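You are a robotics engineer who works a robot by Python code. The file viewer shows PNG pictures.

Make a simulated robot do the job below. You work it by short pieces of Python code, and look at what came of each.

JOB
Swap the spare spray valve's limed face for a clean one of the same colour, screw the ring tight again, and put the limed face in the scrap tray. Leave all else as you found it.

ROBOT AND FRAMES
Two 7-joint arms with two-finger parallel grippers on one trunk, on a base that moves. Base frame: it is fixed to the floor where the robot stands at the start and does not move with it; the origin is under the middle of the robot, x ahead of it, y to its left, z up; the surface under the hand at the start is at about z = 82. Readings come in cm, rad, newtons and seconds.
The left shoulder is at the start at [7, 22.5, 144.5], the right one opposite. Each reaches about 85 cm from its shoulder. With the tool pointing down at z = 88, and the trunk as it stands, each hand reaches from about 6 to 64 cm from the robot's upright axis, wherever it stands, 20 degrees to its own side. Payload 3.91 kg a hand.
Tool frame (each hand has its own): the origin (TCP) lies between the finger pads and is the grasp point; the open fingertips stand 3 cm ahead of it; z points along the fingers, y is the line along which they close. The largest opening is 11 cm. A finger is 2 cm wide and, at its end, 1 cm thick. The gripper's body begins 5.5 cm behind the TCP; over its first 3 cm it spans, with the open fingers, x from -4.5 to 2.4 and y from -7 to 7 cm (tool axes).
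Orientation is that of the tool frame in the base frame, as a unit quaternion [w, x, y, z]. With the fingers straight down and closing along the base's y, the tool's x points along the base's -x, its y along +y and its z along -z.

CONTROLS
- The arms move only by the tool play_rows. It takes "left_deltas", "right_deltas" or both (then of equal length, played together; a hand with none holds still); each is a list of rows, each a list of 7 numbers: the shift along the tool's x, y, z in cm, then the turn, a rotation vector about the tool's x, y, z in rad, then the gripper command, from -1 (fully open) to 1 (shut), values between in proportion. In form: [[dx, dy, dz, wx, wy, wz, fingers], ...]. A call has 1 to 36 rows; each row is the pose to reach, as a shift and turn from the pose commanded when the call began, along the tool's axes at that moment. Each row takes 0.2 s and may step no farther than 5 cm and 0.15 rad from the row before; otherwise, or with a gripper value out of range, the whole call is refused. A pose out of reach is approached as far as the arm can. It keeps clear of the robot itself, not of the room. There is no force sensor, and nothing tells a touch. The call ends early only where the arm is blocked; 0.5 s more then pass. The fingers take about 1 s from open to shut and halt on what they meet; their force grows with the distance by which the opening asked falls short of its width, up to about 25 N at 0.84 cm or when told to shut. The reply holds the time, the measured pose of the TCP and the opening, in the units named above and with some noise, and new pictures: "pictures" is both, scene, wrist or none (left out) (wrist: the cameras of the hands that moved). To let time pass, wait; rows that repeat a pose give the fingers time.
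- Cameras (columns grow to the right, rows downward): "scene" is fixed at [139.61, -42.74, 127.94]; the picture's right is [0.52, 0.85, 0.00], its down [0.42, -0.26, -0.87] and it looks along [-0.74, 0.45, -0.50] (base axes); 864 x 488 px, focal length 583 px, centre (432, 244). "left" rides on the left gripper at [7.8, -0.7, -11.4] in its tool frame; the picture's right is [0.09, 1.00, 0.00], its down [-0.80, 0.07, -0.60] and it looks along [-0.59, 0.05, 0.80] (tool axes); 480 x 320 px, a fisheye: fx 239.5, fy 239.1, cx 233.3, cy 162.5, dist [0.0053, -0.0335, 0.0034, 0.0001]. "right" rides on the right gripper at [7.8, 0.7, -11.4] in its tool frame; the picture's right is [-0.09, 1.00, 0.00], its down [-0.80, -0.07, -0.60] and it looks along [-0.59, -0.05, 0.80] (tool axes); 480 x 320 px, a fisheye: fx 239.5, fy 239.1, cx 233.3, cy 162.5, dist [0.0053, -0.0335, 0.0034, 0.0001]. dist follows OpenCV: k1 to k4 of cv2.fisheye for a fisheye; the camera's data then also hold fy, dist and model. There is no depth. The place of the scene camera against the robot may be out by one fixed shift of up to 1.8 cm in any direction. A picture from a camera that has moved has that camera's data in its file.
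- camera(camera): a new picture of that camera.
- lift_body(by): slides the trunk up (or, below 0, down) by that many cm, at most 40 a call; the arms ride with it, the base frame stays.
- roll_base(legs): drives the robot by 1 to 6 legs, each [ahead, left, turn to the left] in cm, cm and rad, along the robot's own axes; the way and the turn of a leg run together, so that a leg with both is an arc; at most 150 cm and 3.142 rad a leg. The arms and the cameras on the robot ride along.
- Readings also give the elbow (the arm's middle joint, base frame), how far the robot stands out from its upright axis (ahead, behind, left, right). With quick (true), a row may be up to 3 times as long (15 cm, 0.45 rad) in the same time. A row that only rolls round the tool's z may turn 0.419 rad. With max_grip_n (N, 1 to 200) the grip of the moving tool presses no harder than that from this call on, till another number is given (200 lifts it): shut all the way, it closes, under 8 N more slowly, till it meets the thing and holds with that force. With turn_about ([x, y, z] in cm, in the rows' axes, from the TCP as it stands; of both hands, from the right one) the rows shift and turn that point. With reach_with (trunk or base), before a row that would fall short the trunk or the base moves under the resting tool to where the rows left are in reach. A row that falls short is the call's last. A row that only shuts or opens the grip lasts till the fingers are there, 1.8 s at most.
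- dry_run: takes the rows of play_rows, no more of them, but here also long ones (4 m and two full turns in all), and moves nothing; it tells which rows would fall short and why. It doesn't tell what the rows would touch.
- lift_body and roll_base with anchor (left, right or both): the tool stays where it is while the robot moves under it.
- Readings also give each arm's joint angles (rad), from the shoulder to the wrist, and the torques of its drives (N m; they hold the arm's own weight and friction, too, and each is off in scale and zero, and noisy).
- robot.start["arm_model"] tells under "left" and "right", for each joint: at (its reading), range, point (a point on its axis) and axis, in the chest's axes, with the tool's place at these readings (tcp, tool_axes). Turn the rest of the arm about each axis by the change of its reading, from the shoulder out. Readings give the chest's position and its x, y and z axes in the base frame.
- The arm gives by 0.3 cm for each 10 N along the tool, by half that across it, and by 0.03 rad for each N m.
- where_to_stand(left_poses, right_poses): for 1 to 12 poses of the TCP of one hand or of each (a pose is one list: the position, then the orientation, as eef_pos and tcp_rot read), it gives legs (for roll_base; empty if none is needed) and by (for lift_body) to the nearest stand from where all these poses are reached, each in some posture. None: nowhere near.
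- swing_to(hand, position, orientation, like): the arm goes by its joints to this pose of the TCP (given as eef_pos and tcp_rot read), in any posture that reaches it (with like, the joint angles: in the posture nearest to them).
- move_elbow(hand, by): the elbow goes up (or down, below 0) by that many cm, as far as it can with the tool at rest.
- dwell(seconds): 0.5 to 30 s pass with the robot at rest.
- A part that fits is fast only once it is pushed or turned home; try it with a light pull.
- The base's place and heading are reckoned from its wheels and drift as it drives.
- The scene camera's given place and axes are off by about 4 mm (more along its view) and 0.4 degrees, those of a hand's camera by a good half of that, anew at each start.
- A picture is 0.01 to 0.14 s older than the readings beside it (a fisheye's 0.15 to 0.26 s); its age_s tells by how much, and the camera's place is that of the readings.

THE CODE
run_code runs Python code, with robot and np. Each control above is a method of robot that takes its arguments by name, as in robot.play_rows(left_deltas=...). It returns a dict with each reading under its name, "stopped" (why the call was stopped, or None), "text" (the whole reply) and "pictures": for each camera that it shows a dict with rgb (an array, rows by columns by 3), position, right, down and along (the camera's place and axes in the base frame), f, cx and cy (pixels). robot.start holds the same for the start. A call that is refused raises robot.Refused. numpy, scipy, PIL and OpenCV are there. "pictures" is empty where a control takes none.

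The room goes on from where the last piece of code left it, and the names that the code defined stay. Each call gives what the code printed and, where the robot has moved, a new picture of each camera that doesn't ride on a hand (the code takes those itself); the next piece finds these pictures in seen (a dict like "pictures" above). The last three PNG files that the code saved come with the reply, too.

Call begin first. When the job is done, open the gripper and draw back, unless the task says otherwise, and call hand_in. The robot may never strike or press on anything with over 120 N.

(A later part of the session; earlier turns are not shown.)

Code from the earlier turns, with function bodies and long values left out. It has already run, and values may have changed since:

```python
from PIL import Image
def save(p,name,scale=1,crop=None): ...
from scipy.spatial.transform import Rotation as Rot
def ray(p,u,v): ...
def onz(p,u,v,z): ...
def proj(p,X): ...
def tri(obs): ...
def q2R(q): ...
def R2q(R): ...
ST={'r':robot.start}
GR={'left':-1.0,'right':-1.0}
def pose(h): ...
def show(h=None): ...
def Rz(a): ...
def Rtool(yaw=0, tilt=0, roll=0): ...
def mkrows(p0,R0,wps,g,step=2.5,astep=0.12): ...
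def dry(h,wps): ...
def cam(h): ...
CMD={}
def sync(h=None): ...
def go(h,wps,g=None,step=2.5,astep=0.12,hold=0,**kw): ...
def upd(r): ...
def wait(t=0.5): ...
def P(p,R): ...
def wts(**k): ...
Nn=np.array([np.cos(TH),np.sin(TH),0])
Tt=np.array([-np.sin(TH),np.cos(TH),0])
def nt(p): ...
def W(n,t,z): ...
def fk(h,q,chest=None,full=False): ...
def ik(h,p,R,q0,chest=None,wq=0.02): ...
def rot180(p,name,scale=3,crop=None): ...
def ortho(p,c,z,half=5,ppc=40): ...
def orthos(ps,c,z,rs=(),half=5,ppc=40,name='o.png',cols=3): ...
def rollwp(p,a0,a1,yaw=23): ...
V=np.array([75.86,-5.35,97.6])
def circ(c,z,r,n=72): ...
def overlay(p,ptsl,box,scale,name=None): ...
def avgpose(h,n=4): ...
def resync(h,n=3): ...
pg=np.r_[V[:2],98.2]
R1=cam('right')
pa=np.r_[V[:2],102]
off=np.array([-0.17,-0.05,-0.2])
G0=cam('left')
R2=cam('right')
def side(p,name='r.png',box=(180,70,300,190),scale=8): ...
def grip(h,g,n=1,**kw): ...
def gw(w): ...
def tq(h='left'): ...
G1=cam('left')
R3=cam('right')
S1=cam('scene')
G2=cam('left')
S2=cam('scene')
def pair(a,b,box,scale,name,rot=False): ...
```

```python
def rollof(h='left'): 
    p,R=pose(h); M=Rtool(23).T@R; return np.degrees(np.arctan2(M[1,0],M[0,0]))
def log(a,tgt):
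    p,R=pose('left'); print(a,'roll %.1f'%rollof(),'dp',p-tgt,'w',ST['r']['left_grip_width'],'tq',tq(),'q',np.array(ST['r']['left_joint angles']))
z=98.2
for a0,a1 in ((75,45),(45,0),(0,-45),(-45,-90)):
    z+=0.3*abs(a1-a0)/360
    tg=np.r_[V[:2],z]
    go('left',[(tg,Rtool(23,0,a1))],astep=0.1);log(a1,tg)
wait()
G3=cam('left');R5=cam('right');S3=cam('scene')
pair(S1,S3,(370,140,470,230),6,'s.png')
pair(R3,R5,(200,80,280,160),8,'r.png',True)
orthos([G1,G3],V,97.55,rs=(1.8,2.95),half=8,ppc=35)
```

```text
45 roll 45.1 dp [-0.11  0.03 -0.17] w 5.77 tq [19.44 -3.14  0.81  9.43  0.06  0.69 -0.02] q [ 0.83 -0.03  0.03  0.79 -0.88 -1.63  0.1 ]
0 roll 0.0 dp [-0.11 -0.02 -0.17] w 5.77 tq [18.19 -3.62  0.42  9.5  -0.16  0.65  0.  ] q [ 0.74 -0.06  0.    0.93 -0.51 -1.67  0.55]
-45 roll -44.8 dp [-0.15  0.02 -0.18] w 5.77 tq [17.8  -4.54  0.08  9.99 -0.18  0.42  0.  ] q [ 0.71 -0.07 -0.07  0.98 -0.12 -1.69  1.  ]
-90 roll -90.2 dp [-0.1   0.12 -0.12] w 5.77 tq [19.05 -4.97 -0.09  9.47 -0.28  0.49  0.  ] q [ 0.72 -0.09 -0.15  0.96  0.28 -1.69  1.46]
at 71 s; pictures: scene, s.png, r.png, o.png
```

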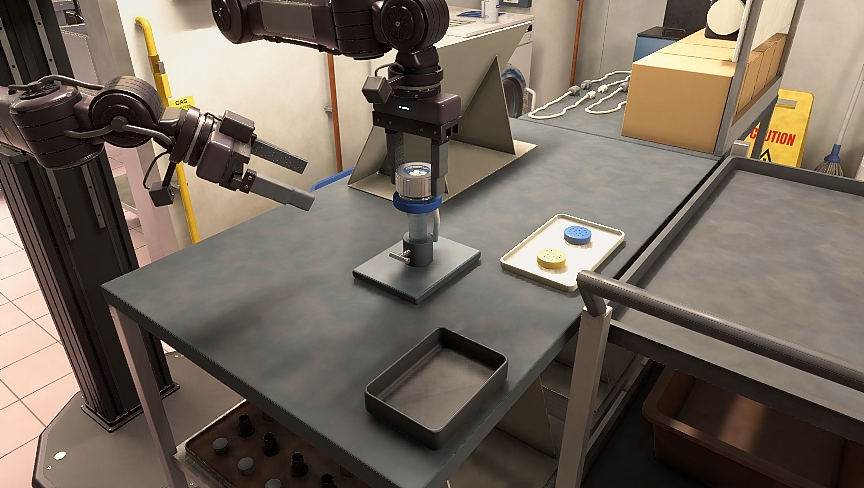

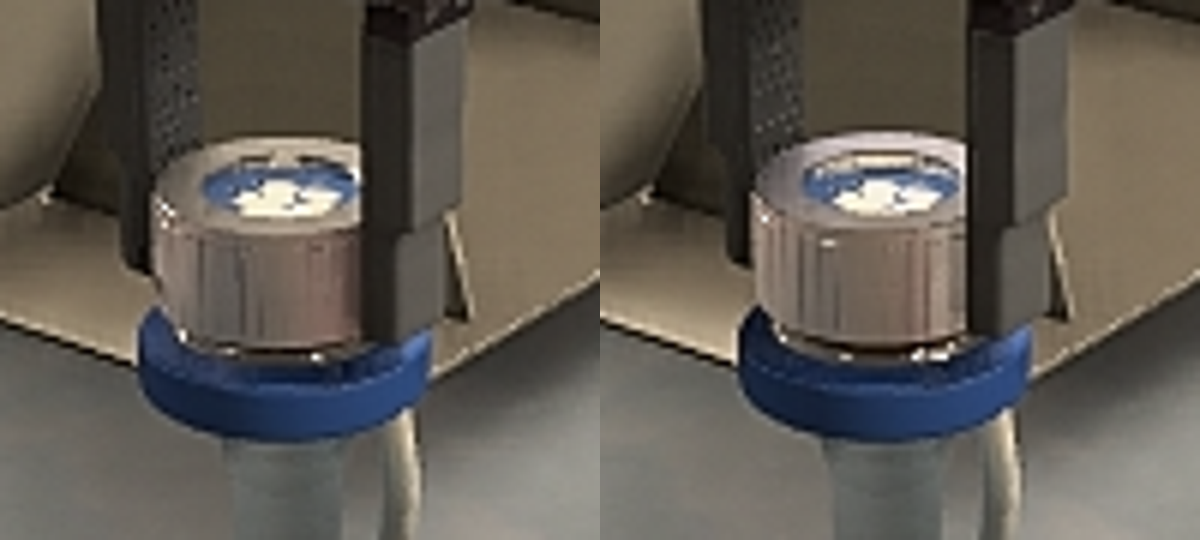

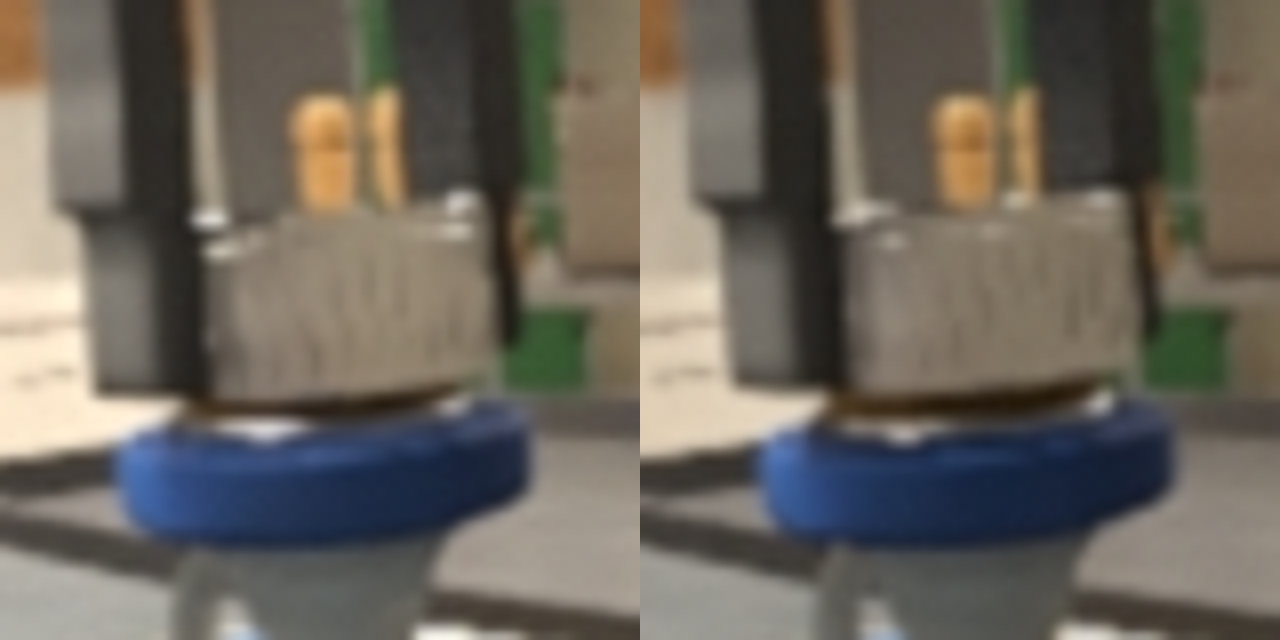

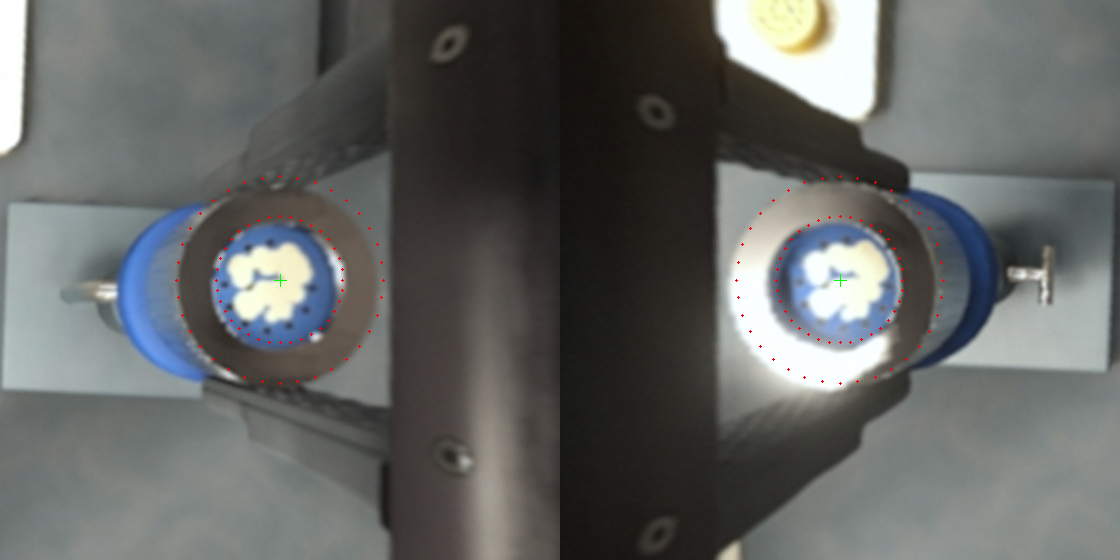

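```python
turned=180
def pulltest(z,a,dz=0.3):
    p0=pose('left')[0];t0=tq();Sa=cam('scene')
    go('left',[(np.r_[V[:2],z+dz],Rtool(23,0,a))],hold=2)
    p1=pose('left')[0];t1=tq();Sb=cam('scene')
    print('pull dz',p1-p0,'dtq',t1-t0)
    go('left',[(np.r_[V[:2],z],Rtool(23,0,a))],hold=1)
    return Sa,Sb
Sa,Sb=pulltest(z,-90)
pair(Sa,Sb,(385,150,455,220),9,'s.png')
```

```text
pull dz [0. 0. 0.] dtq [ 1.76 -0.15 -0.26  1.91  0.05 -0.27  0.01]
at 72 s; pictures: scene, s.png
```

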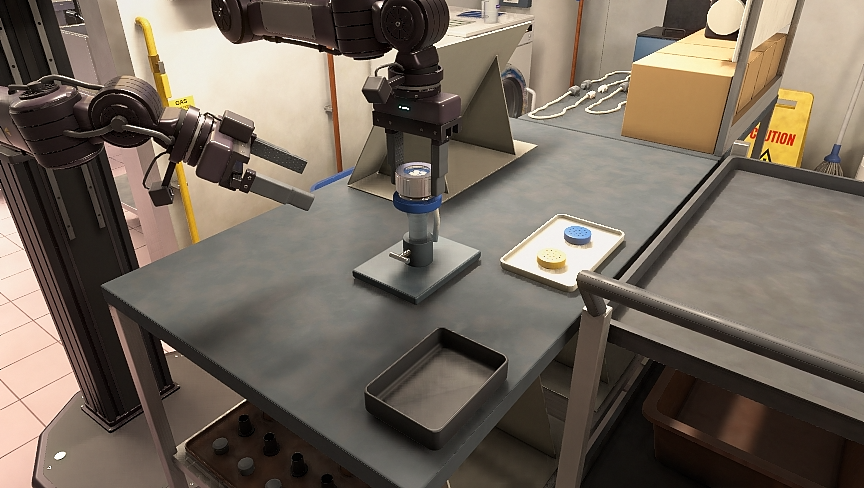

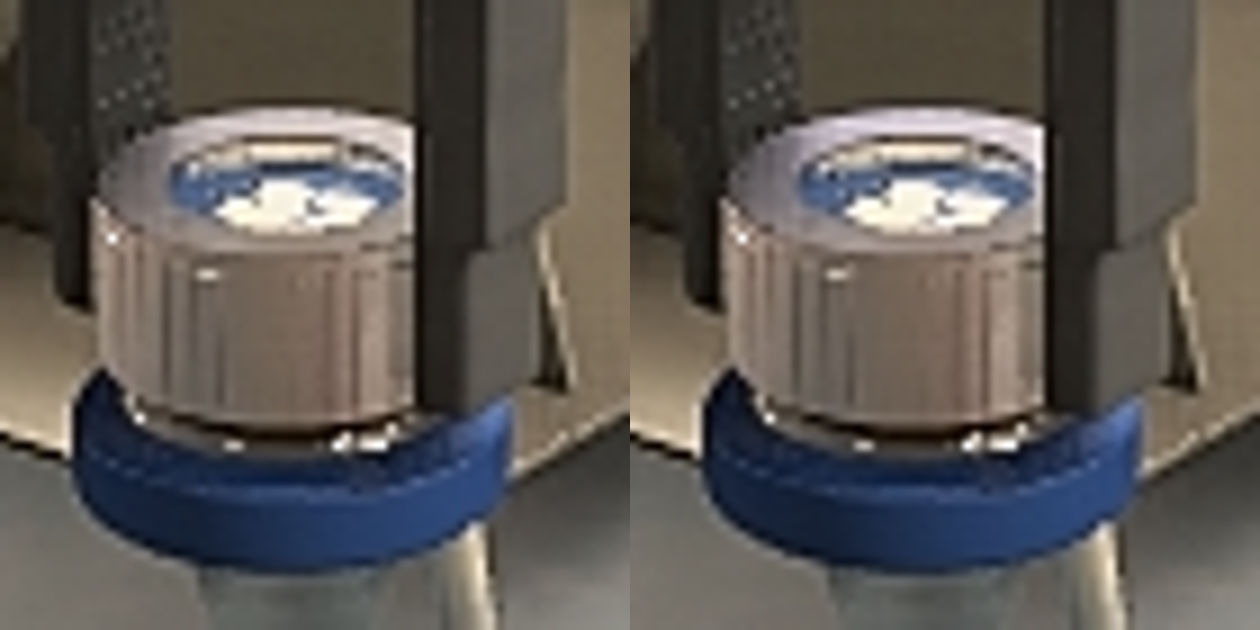

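```python
def unscrew_stroke():
    global z,turned
    grip('left',gw(8.0),n=2)
    go('left',rollwp(np.r_[V[:2],z],-90,90),astep=0.2)
    grip('left',1,n=2);log('gripped',np.r_[V[:2],z])
    for a0,a1 in ((90,30),(30,-30),(-30,-90)):
        z+=0.3*abs(a1-a0)/360
        tg=np.r_[V[:2],z]
        go('left',[(tg,Rtool(23,0,a1))],astep=0.1);log(a1,tg)
    turned+=180
unscrew_stroke()
Sa,Sb=pulltest(z,-90)
pair(Sa,Sb,(385,150,455,220),9,'s.png');print(turned,z)
```

```text
gripped roll 90.3 dp [-0.06 -0.01 -0.2 ] w 5.75 tq [20.07 -0.82  1.14  8.46  0.22  0.21 -0.1 ] q [ 0.93  0.01 -0.04  0.62 -1.15 -1.52 -0.41]
30 roll 30.1 dp [-0.02  0.01 -0.14] w 5.75 tq [18.45 -2.95 -0.03  9.21 -0.09  0.31  0.  ] q [ 0.79 -0.05  0.04  0.85 -0.75 -1.66  0.23]
-30 roll -29.7 dp [-0.09  0.18 -0.19] w 5.75 tq [17.91 -4.94 -0.98  8.89 -0.36  0.35 -0.02] q [ 0.72 -0.07 -0.05  0.97 -0.23 -1.69  0.83]
-90 roll -90.3 dp [-0.16  0.01 -0.3 ] w 5.75 tq [18.17 -5.86 -0.79  9.57 -0.42  0.08  0.  ] q [ 0.72 -0.09 -0.15  0.96  0.3  -1.69  1.45]
DEV [-0.15  0.01 -0.59] 0.0044609783223935025
clock: 86.7
left_eef_pos: [75.71, -5.34, 98.2]
left_tcp_rot: [0.0, 0.835, -0.55, 0.0]
left_grip_width: 5.75
left_joint angles: [0.719, -0.086, -0.152, 0.969, 0.302, -1.691, 1.447]
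left_joint torques: [21.06, -5.49, -0.16, 11.18, -0.4, 0.14, -0.07]
left_elbow: [41.07, -15.76, 115.38]
right_eef_pos: [71.13, -21.86, 99.17]
right_tcp_rot: [0.401, -0.516, 0.697, 0.295]
right_grip_width: 11.0
right_joint angles: [0.002, -0.145, -0.075, 1.656, -0.778, -0.695, -0.044]
right_joint torques: [5.69, -4.92, -0.23, 13.1, 0.03, 0.97, -0.1]
right_elbow: [38.08, -57.81, 106.54]
left joints allow a turn about the tool's z of: [6.109, -2.618]
trunk travel left (down, up): [-85.9, 8.1]
robot x, y, heading: [22.32, -44.88, 0.398]
stands out: [69.8, 26.5, 28.7, 28.5]
chest position: [23.23, -44.3, 136.34]
chest axes: [[0.921, 0.3896, -0.0045], [-0.3896, 0.921, -0.0015], [0.0036, 0.0031, 1.0]]
pull dz [0.01 0.   0.01] dtq [ 2.89  0.37  0.63  1.61  0.02  0.06 -0.07]
360 98.48749999999998
at 87 s; pictures: scene, s.png
```

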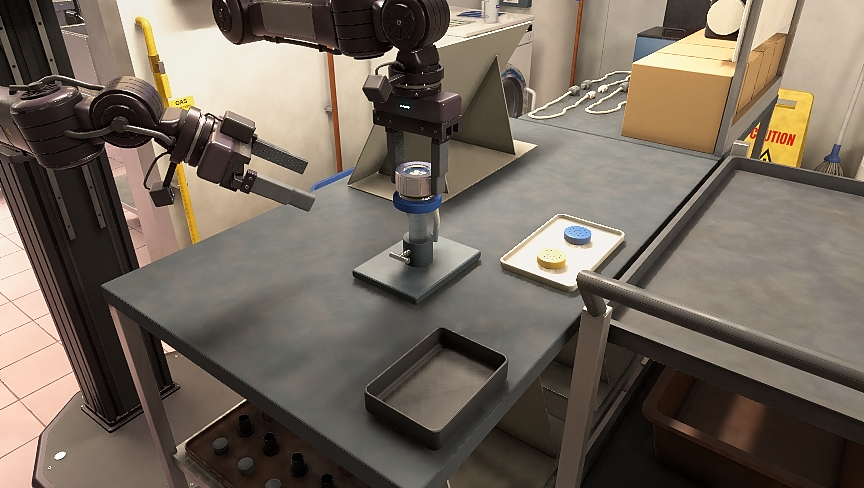

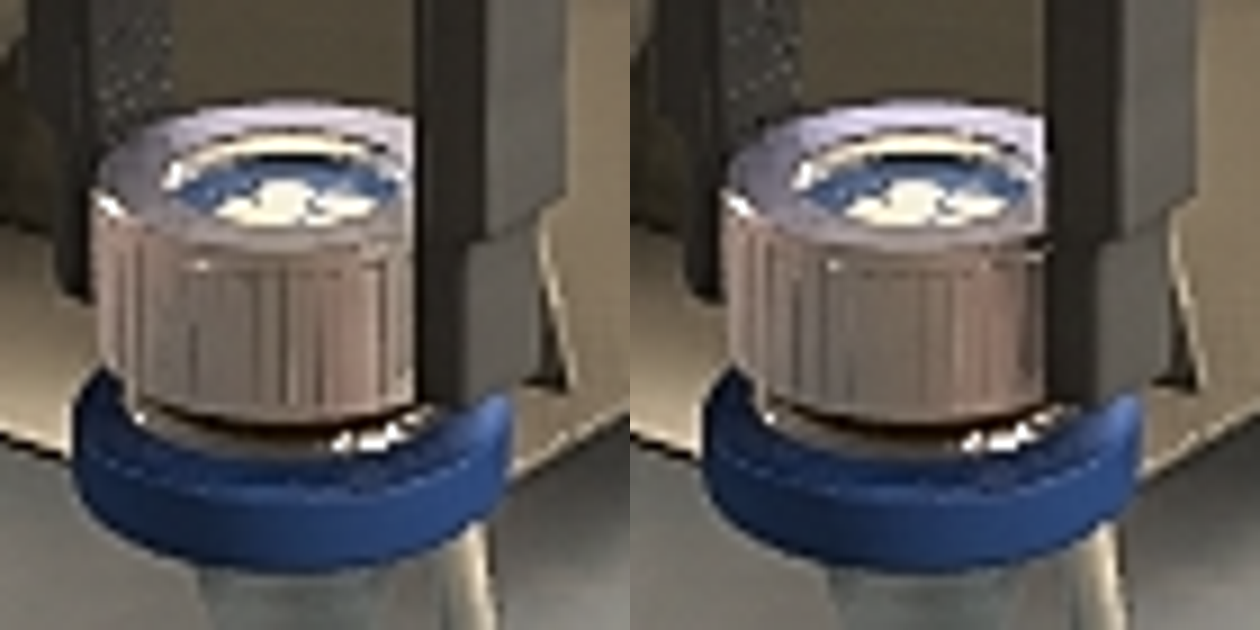

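```python
def go(h,wps,g=None,step=2.5,astep=0.12,hold=0,**kw):
    if g is not None: GR[h]=g
    p0,R0=CMD[h]
    rows=mkrows(p0,R0,wps,GR[h],step,astep)
    rows+= [rows[-1]]*hold
    assert len(rows)<=36,len(rows)
    r=upd(robot.play_rows(**{h+'_deltas':rows},**kw))
    CMD[h]=(np.array(wps[-1][0],float),wps[-1][1])
    p,R=pose(h)
    e=np.linalg.norm(p-CMD[h][0]); ea=np.linalg.norm(Rot.from_matrix(R.T@CMD[h][1]).as_rotvec())
    bad=r.get('stopped') or 'out of reach' in r['text'] or 'short' in r['text']
    if e>0.8 or ea>0.06 or bad:
        print('DEV',p-CMD[h][0],round(ea,3))
    if bad:
        print([x for x in r['text'].split('\n') if 'reach' in x or 'short' in x or 'block' in x or 'stop' in x]); sync(h)
        raise RuntimeError('move not completed')
    return r
log('now',np.r_[V[:2],z])
CMD['left']=(CMD['left'][0]+np.array([0.15,-0.01,0.59]),CMD['left'][1])
z=98.42
go('left',[(np.r_[V[:2],z],Rtool(23,0,-90))],hold=2);log('corr',np.r_[V[:2],z])
grip('left',gw(8.0),n=2);wait();log('open',np.r_[V[:2],z])
```

```text
now roll -90.3 dp [-0.15  0.01 -0.29] w 5.75 tq [23.74 -6.16 -0.51 12.74 -0.55  0.11 -0.04] q [ 0.72 -0.09 -0.15  0.97  0.3  -1.7   1.45]
corr roll -90.3 dp [-0.15  0.01 -0.22] w 5.75 tq [17.89 -5.6  -0.07  8.57 -0.55  0.64 -0.13] q [ 0.72 -0.09 -0.15  0.96  0.3  -1.69  1.45]
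open roll -89.7 dp [-0.12 -0.05  0.06] w 7.96 tq [16.57 -1.58  0.63  8.5  -0.11 -0.02 -0.08] q [ 0.71 -0.09 -0.15  0.97  0.3  -1.68  1.44]
at 89 s; pictures: scene
```

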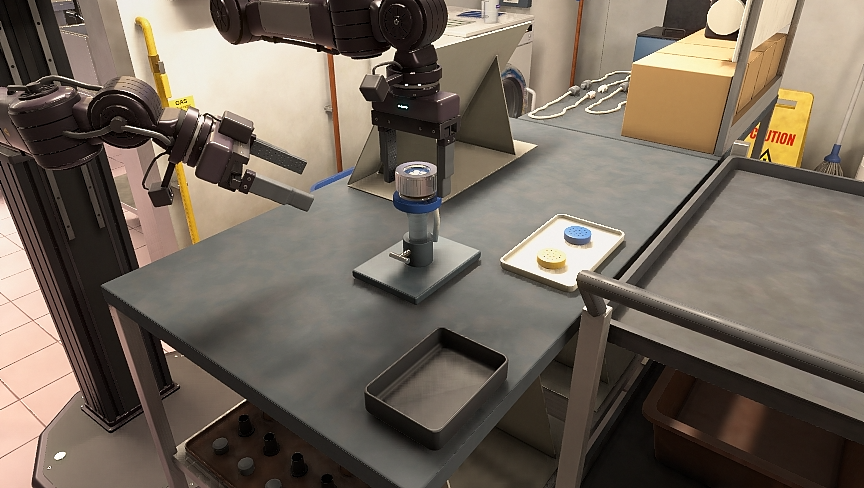

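```python
V=V+0.12*Tt
PITCH=0.22
z=98.3
def unscrew_stroke():
    global z,turned
    if GR['left']>0.9: grip('left',gw(8.0),n=2)
    go('left',rollwp(np.r_[V[:2],z],-90,90),astep=0.2);log('open',np.r_[V[:2],z])
    grip('left',1,n=2);log('gripped',np.r_[V[:2],z])
    for a0,a1 in ((90,30),(30,-30),(-30,-90)):
        z+=PITCH*abs(a1-a0)/360
        tg=np.r_[V[:2],z]
        go('left',[(tg,Rtool(23,0,a1))],astep=0.1);log(a1,tg)
    turned+=180
unscrew_stroke()
Sa,Sb=pulltest(z,-90)
pair(Sa,Sb,(385,150,455,220),9,'s.png');print(turned,z)
```

```text
open roll 90.6 dp [ 0.04  0.14 -0.07] w 7.96 tq [18.33 -0.36  1.64  7.28 -0.13 -0.11 -0.02] q [ 0.94  0.02 -0.05  0.62 -1.16 -1.51 -0.4 ]
gripped roll 90.6 dp [-0.18  0.03 -0.14] w 5.76 tq [19.85 -0.39  1.76  8.51  0.27  0.31 -0.11] q [ 0.94  0.02 -0.05  0.61 -1.16 -1.51 -0.4 ]
30 roll 30.5 dp [-0.2  -0.   -0.14] w 5.76 tq [19.06 -1.26  0.79  9.38  0.19  0.4   0.  ] q [ 0.79 -0.05  0.04  0.85 -0.77 -1.66  0.24]
-30 roll -29.3 dp [-0.14 -0.1  -0.16] w 5.76 tq [18.58 -2.2   0.34 10.2   0.02  0.59  0.  ] q [ 0.71 -0.07 -0.04  0.97 -0.25 -1.69  0.84]
-90 roll -89.7 dp [-0.1  -0.1  -0.16] w 5.76 tq [19.61 -2.78  0.66  9.6  -0.1   0.57 -0.03] q [ 0.72 -0.09 -0.14  0.96  0.28 -1.69  1.45]
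pull dz [0.   0.01 0.  ] dtq [ 3.04  0.3  -0.25  2.11 -0.14 -0.14 -0.1 ]
540 98.40999999999998
at 104 s; pictures: scene, s.png
```

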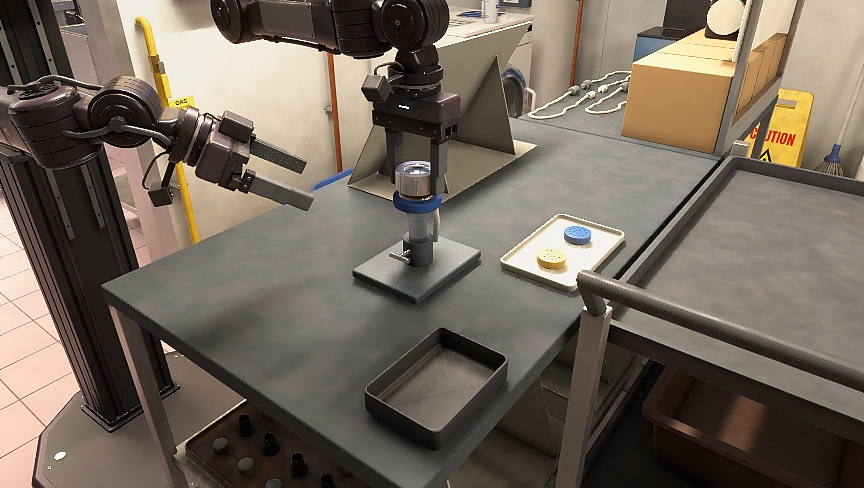

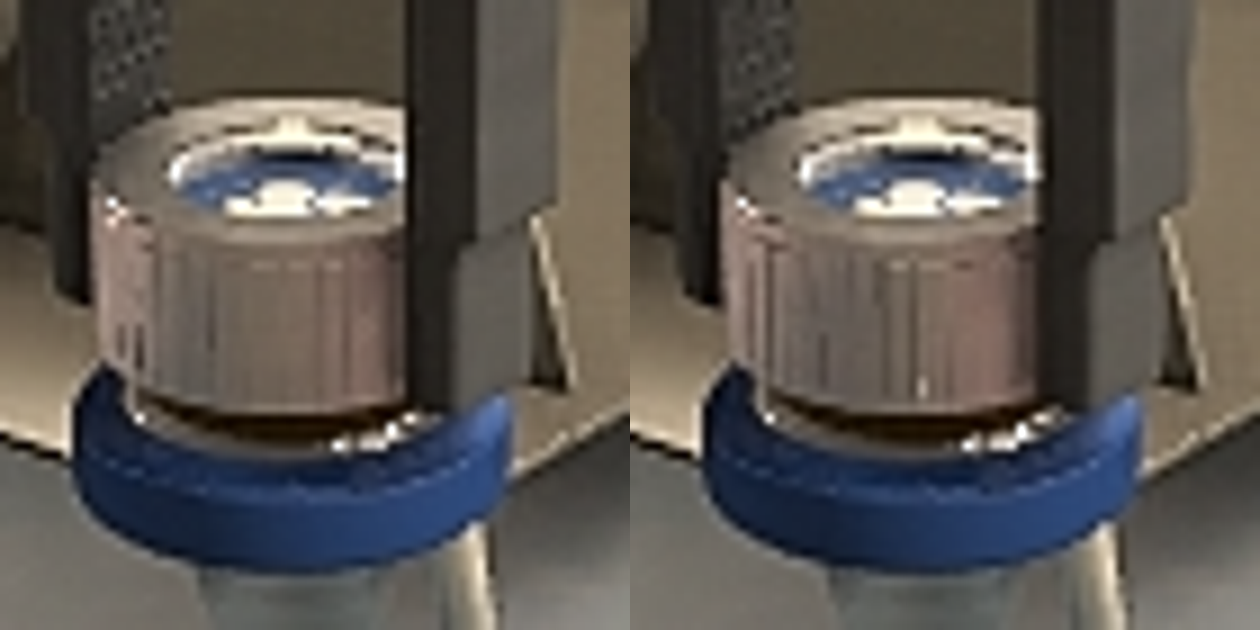

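```python
V=V+0.04*Tt-0.1*Nn
unscrew_stroke()
Sa,Sb=pulltest(z,-90)
pair(Sa,Sb,(385,150,455,220),9,'s.png');print(turned,z,V)
```

```text
open roll 90.6 dp [ 0.05  0.   -0.07] w 7.98 tq [18.11 -0.68  1.68  7.69 -0.11 -0.11 -0.03] q [ 0.93  0.01 -0.03  0.64 -1.17 -1.53 -0.4 ]
gripped roll 90.4 dp [ 0.02  0.01 -0.08] w 5.76 tq [17.85 -1.41  0.89  7.5   0.1   0.19  0.01] q [ 0.93  0.01 -0.03  0.63 -1.16 -1.53 -0.41]
30 roll 30.5 dp [-0.11 -0.12 -0.08] w 5.76 tq [19.06 -1.99  0.4   9.44  0.12  0.39  0.  ] q [ 0.79 -0.05  0.04  0.86 -0.76 -1.67  0.24]
-30 roll -29.6 dp [-0.09 -0.17 -0.07] w 5.76 tq [17.6  -0.84  0.53  9.7   0.12 -0.01  0.03] q [ 0.71 -0.07 -0.04  0.99 -0.25 -1.7   0.84]
-90 roll -89.6 dp [-0.18  0.04 -0.03] w 5.76 tq [17.39 -1.13  0.98  8.33  0.05  0.12 -0.01] q [ 0.72 -0.09 -0.15  0.97  0.28 -1.7   1.45]
pull dz [0. 0. 0.] dtq [ 2.69 -0.08  0.05  2.59 -0.1  -0.04 -0.07]
720 98.51999999999997 [75.71 -5.24 97.6 ]
at 119 s; pictures: scene, s.png
```

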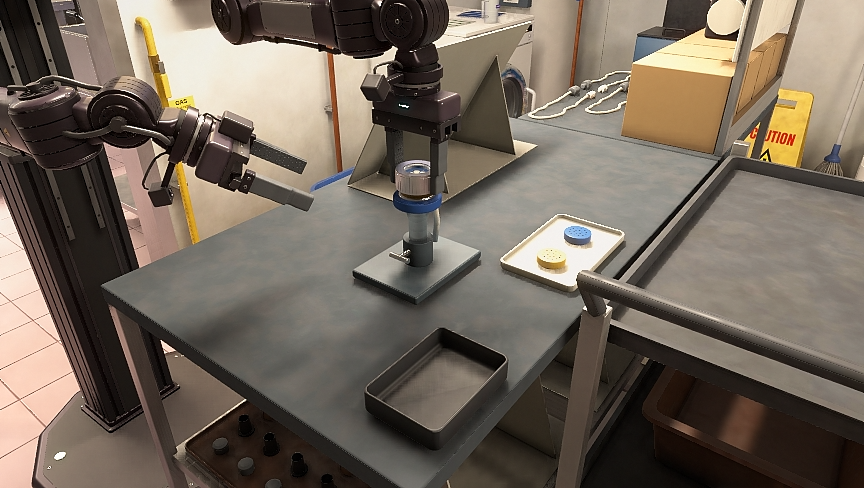

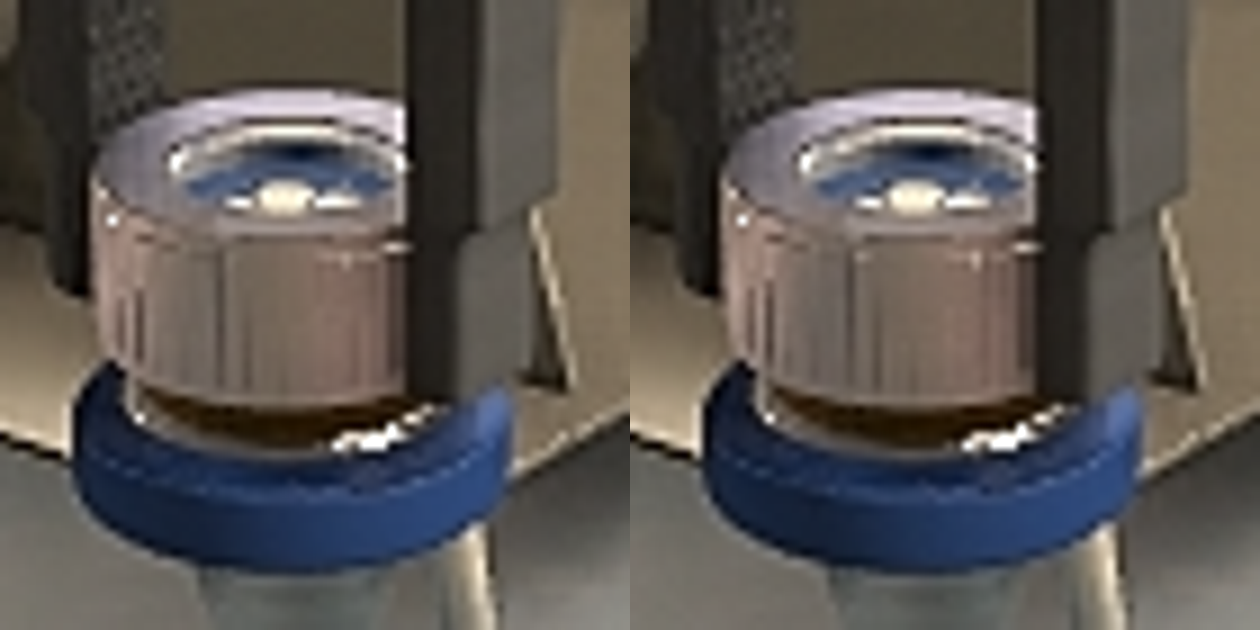

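```python
PITCH=0.28
unscrew_stroke()
Sa,Sb=pulltest(z,-90)
pair(Sa,Sb,(385,150,455,220),9,'s.png');print(turned,z,V)
```

```text
open roll 90.6 dp [-0.08 -0.15 -0.13] w 7.92 tq [18.48 -0.69  1.52  7.4  -0.16 -0.14 -0.01] q [ 0.92  0.01 -0.03  0.65 -1.17 -1.54 -0.4 ]
gripped roll 90.4 dp [-0.09 -0.13 -0.17] w 5.74 tq [19.7  -1.34  1.59  8.02  0.03  0.22 -0.08] q [ 0.93  0.01 -0.03  0.64 -1.16 -1.54 -0.41]
30 roll 30.7 dp [-0.1  -0.16 -0.19] w 5.74 tq [17.62 -1.94  0.43  8.96 -0.02 -0.2   0.  ] q [ 0.78 -0.05  0.04  0.87 -0.76 -1.67  0.23]
-30 roll -29.5 dp [-0.09 -0.17 -0.19] w 5.75 tq [17.04 -2.08  0.43  9.4  -0.01 -0.33 -0.02] q [ 0.71 -0.07 -0.04  0.99 -0.24 -1.7   0.83]
-90 roll -89.6 dp [ 0.03 -0.11 -0.22] w 5.75 tq [18.1  -1.64  0.55  8.75  0.03  0.03  0.  ] q [ 0.72 -0.08 -0.15  0.98  0.29 -1.7   1.45]
pull dz [0. 0. 0.] dtq [ 1.74 -0.17 -0.07  2.5  -0.1  -0.55 -0.08]
900 98.65999999999997 [75.71 -5.24 97.6 ]
at 134 s; pictures: scene, s.png
```

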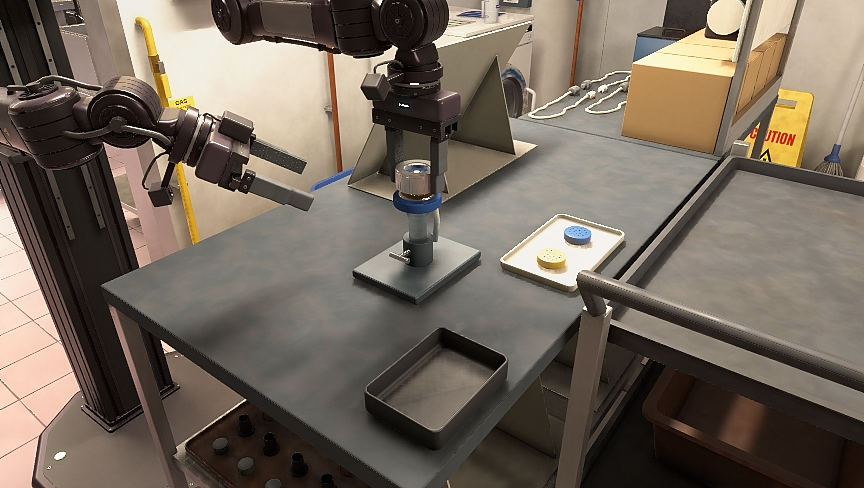

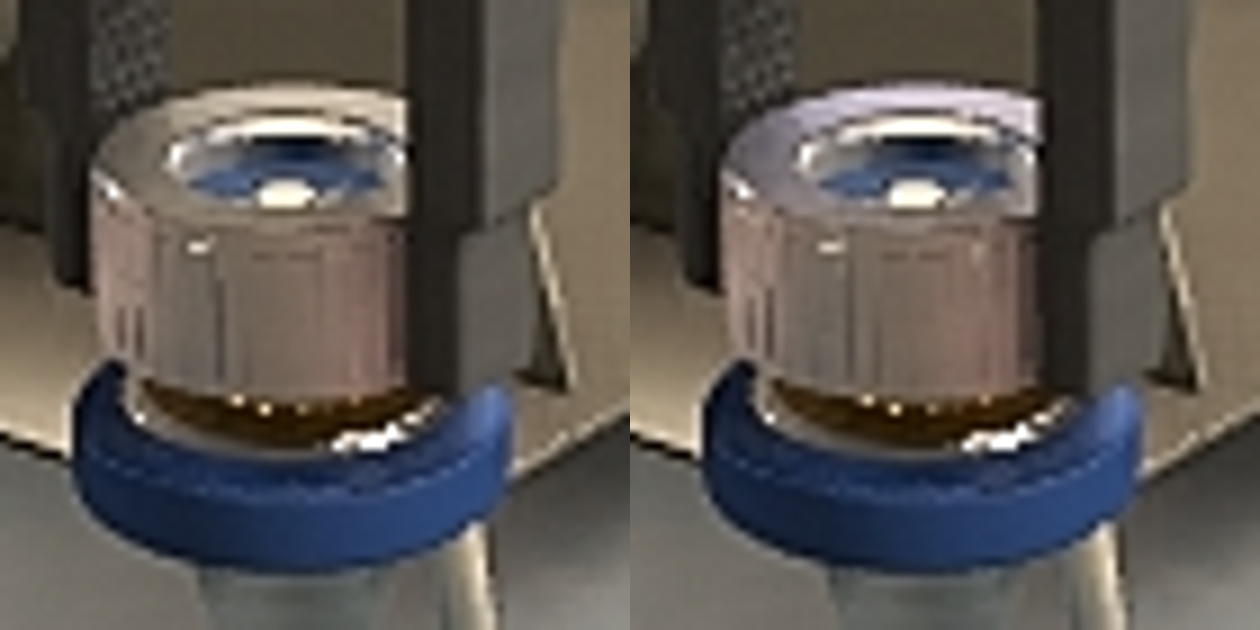

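```python
PITCH=0.26
unscrew_stroke()
Sa,Sb=pulltest(z,-90)
pair(Sa,Sb,(385,145,455,215),9,'s.png');print(turned,z,V)
```

```text
open roll 90.2 dp [ 0.05  0.08 -0.05] w 7.95 tq [18.67 -0.19  1.09  7.35 -0.08  0.02 -0.11] q [ 0.94  0.01 -0.03  0.62 -1.17 -1.53 -0.4 ]
gripped roll 90.2 dp [-0.06  0.02 -0.13] w 5.75 tq [18.54 -1.37  1.23  7.2   0.04  0.46 -0.1 ] q [ 0.94  0.01 -0.03  0.62 -1.17 -1.53 -0.4 ]
30 roll 30.7 dp [-0.02 -0.11 -0.2 ] w 5.75 tq [17.84 -1.63  0.26  8.82  0.14  0.43  0.01] q [ 0.79 -0.05  0.04  0.86 -0.77 -1.67  0.24]
-30 roll -29.5 dp [-0.01 -0.19 -0.08] w 5.75 tq [18.44 -1.65  0.52  9.51  0.09  0.65 -0.01] q [ 0.72 -0.07 -0.04  0.98 -0.26 -1.7   0.85]
-90 roll -89.8 dp [-0.01 -0.1  -0.14] w 5.73 tq [19.33 -0.65  1.28  9.33  0.12  0.59 -0.02] q [ 0.72 -0.08 -0.15  0.98  0.28 -1.7   1.46]
pull dz [0. 0. 0.] dtq [ 1.43 -0.2  -0.34  1.74 -0.17 -0.43 -0.1 ]
1080 98.78999999999998 [75.71 -5.24 97.6 ]
at 150 s; pictures: scene, s.png
```

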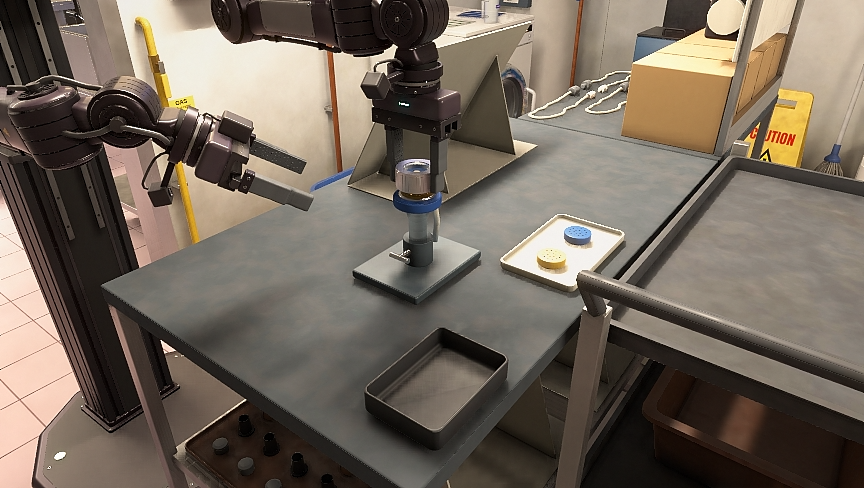

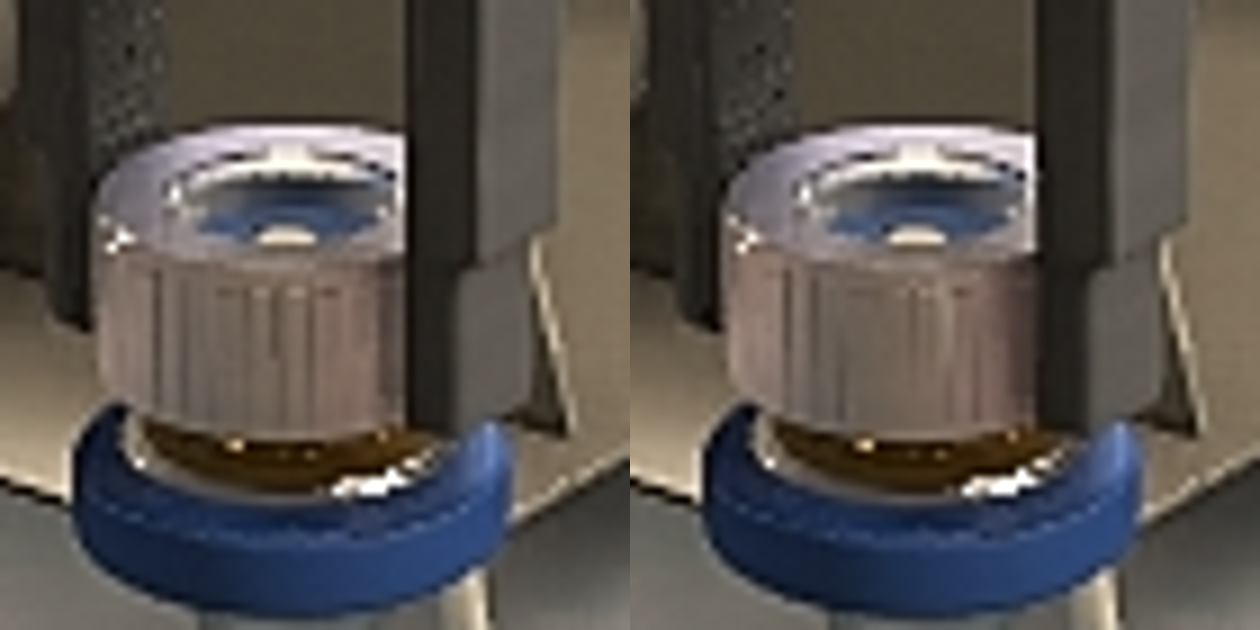

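```python
unscrew_stroke()
Sa,Sb=pulltest(z,-90,0.5)
pair(Sa,Sb,(385,145,455,215),9,'s.png');print(turned,z,V)
```

```text
open roll 90.4 dp [ 0.05  0.02 -0.1 ] w 8.06 tq [17.71 -1.    1.54  8.05 -0.21 -0.11 -0.03] q [ 0.93  0.01 -0.01  0.64 -1.16 -1.55 -0.41]
gripped roll 90.4 dp [-0.09 -0.01 -0.15] w 5.74 tq [18.66 -0.3   0.95  8.12  0.25  0.36 -0.08] q [ 0.93  0.01 -0.02  0.64 -1.16 -1.55 -0.41]
30 roll 30.5 dp [-0.1  -0.05 -0.17] w 5.74 tq [18.5  -1.41  0.34  8.29  0.07  0.45 -0.1 ] q [ 0.79 -0.06  0.05  0.87 -0.75 -1.68  0.22]
-30 roll -29.7 dp [ 0.08 -0.06 -0.18] w 5.74 tq [17.83 -1.26  0.2   8.43 -0.04  0.35 -0.05] q [ 0.72 -0.08 -0.04  0.98 -0.23 -1.7   0.83]
-90 roll -89.6 dp [ 0.09 -0.05 -0.21] w 5.74 tq [17.65 -1.62  0.37  8.3  -0.11  0.09 -0.07] q [ 0.72 -0.08 -0.15  0.99  0.29 -1.7   1.44]
pull dz [-0.02 -0.02  0.59] dtq [-0.01 -0.09  0.23  0.   -0.1  -0.18  0.  ]
1260 98.91999999999999 [75.71 -5.24 97.6 ]
at 166 s; pictures: scene, s.png
```

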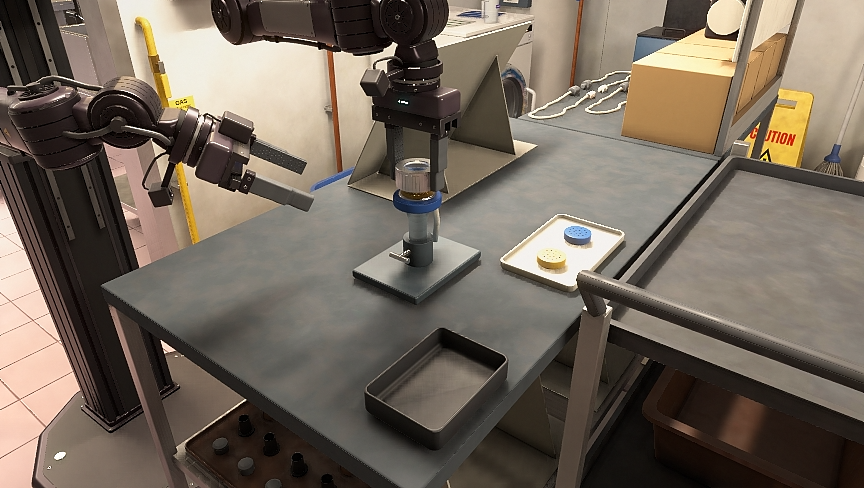

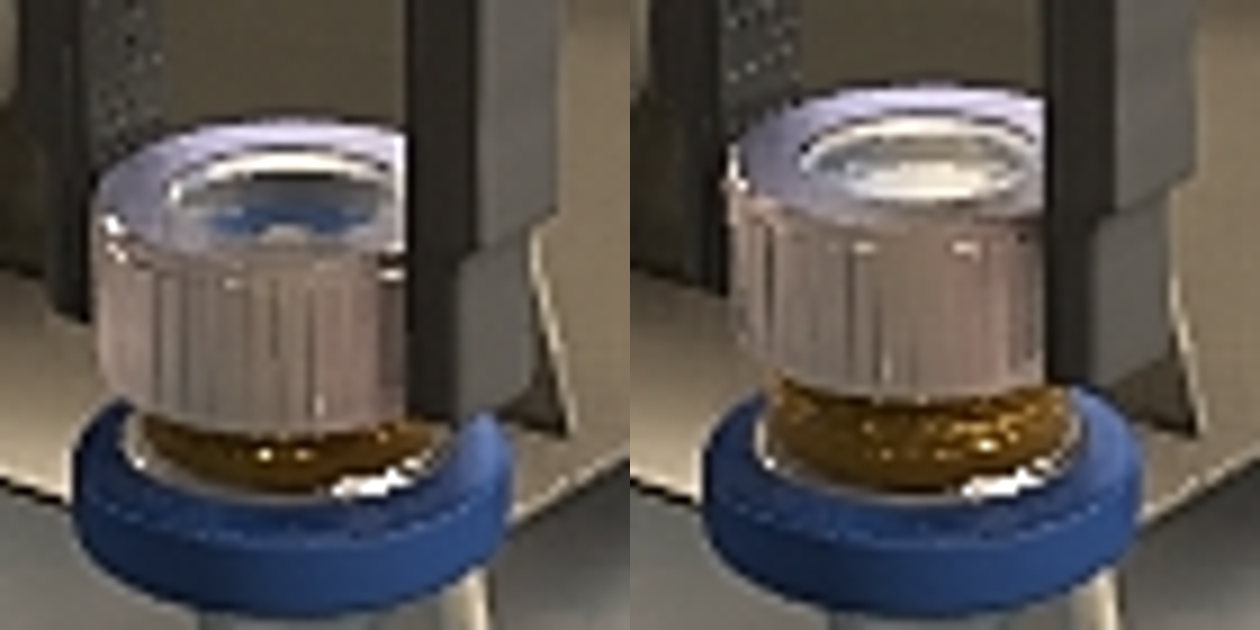

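```python
ZFREE=z; VR=V.copy(); print(ZFREE,VR)
Gfree=cam('left');Sfree=cam('scene');Pfree=pose('left');Qfree=list(ST['r']['left_joint angles'])
ups=[]
for dz in (1.0,2.0,3.0,4.5):
    go('left',[(np.r_[V[:2],z+dz],Rtool(23,0,-90))],step=0.4,hold=2);log(dz,np.r_[V[:2],z+dz])
    ups.append((cam('scene'),cam('left'),pose('left')))
wait()
R6=cam('right');S6=cam('scene');G6=cam('left')
pair(ups[1][0],S6,(375,120,460,220),7,'s.png');side(R6);save(G6,'l.png',3,(120,40,360,200))
```

```text
98.91999999999999 [75.71 -5.24 97.6 ]
1.0 roll -89.4 dp [ 0.01 -0.02 -0.16] w 5.74 tq [16.74 -2.28  0.39  8.55 -0.15  0.02 -0.06] q [ 0.72 -0.08 -0.15  1.01  0.3  -1.73  1.44]
2.0 roll -89.4 dp [-0.01 -0.1  -0.08] w 5.74 tq [17.5  -2.38  0.41  8.32 -0.17  0.03 -0.02] q [ 0.73 -0.08 -0.16  1.03  0.3  -1.75  1.44]
3.0 roll -89.4 dp [ 0.   -0.1  -0.07] w 5.74 tq [16.83 -1.71  0.61  8.44 -0.11 -0.03 -0.05] q [ 0.73 -0.07 -0.17  1.05  0.3  -1.78  1.44]
4.5 roll -89.6 dp [ 0.05 -0.07 -0.19] w 5.74 tq [17.48 -1.97  0.8   8.46 -0.15  0.02 -0.07] q [ 0.74 -0.07 -0.18  1.07  0.31 -1.81  1.44]
at 171 s; pictures: scene, s.png, r.png, l.png
```

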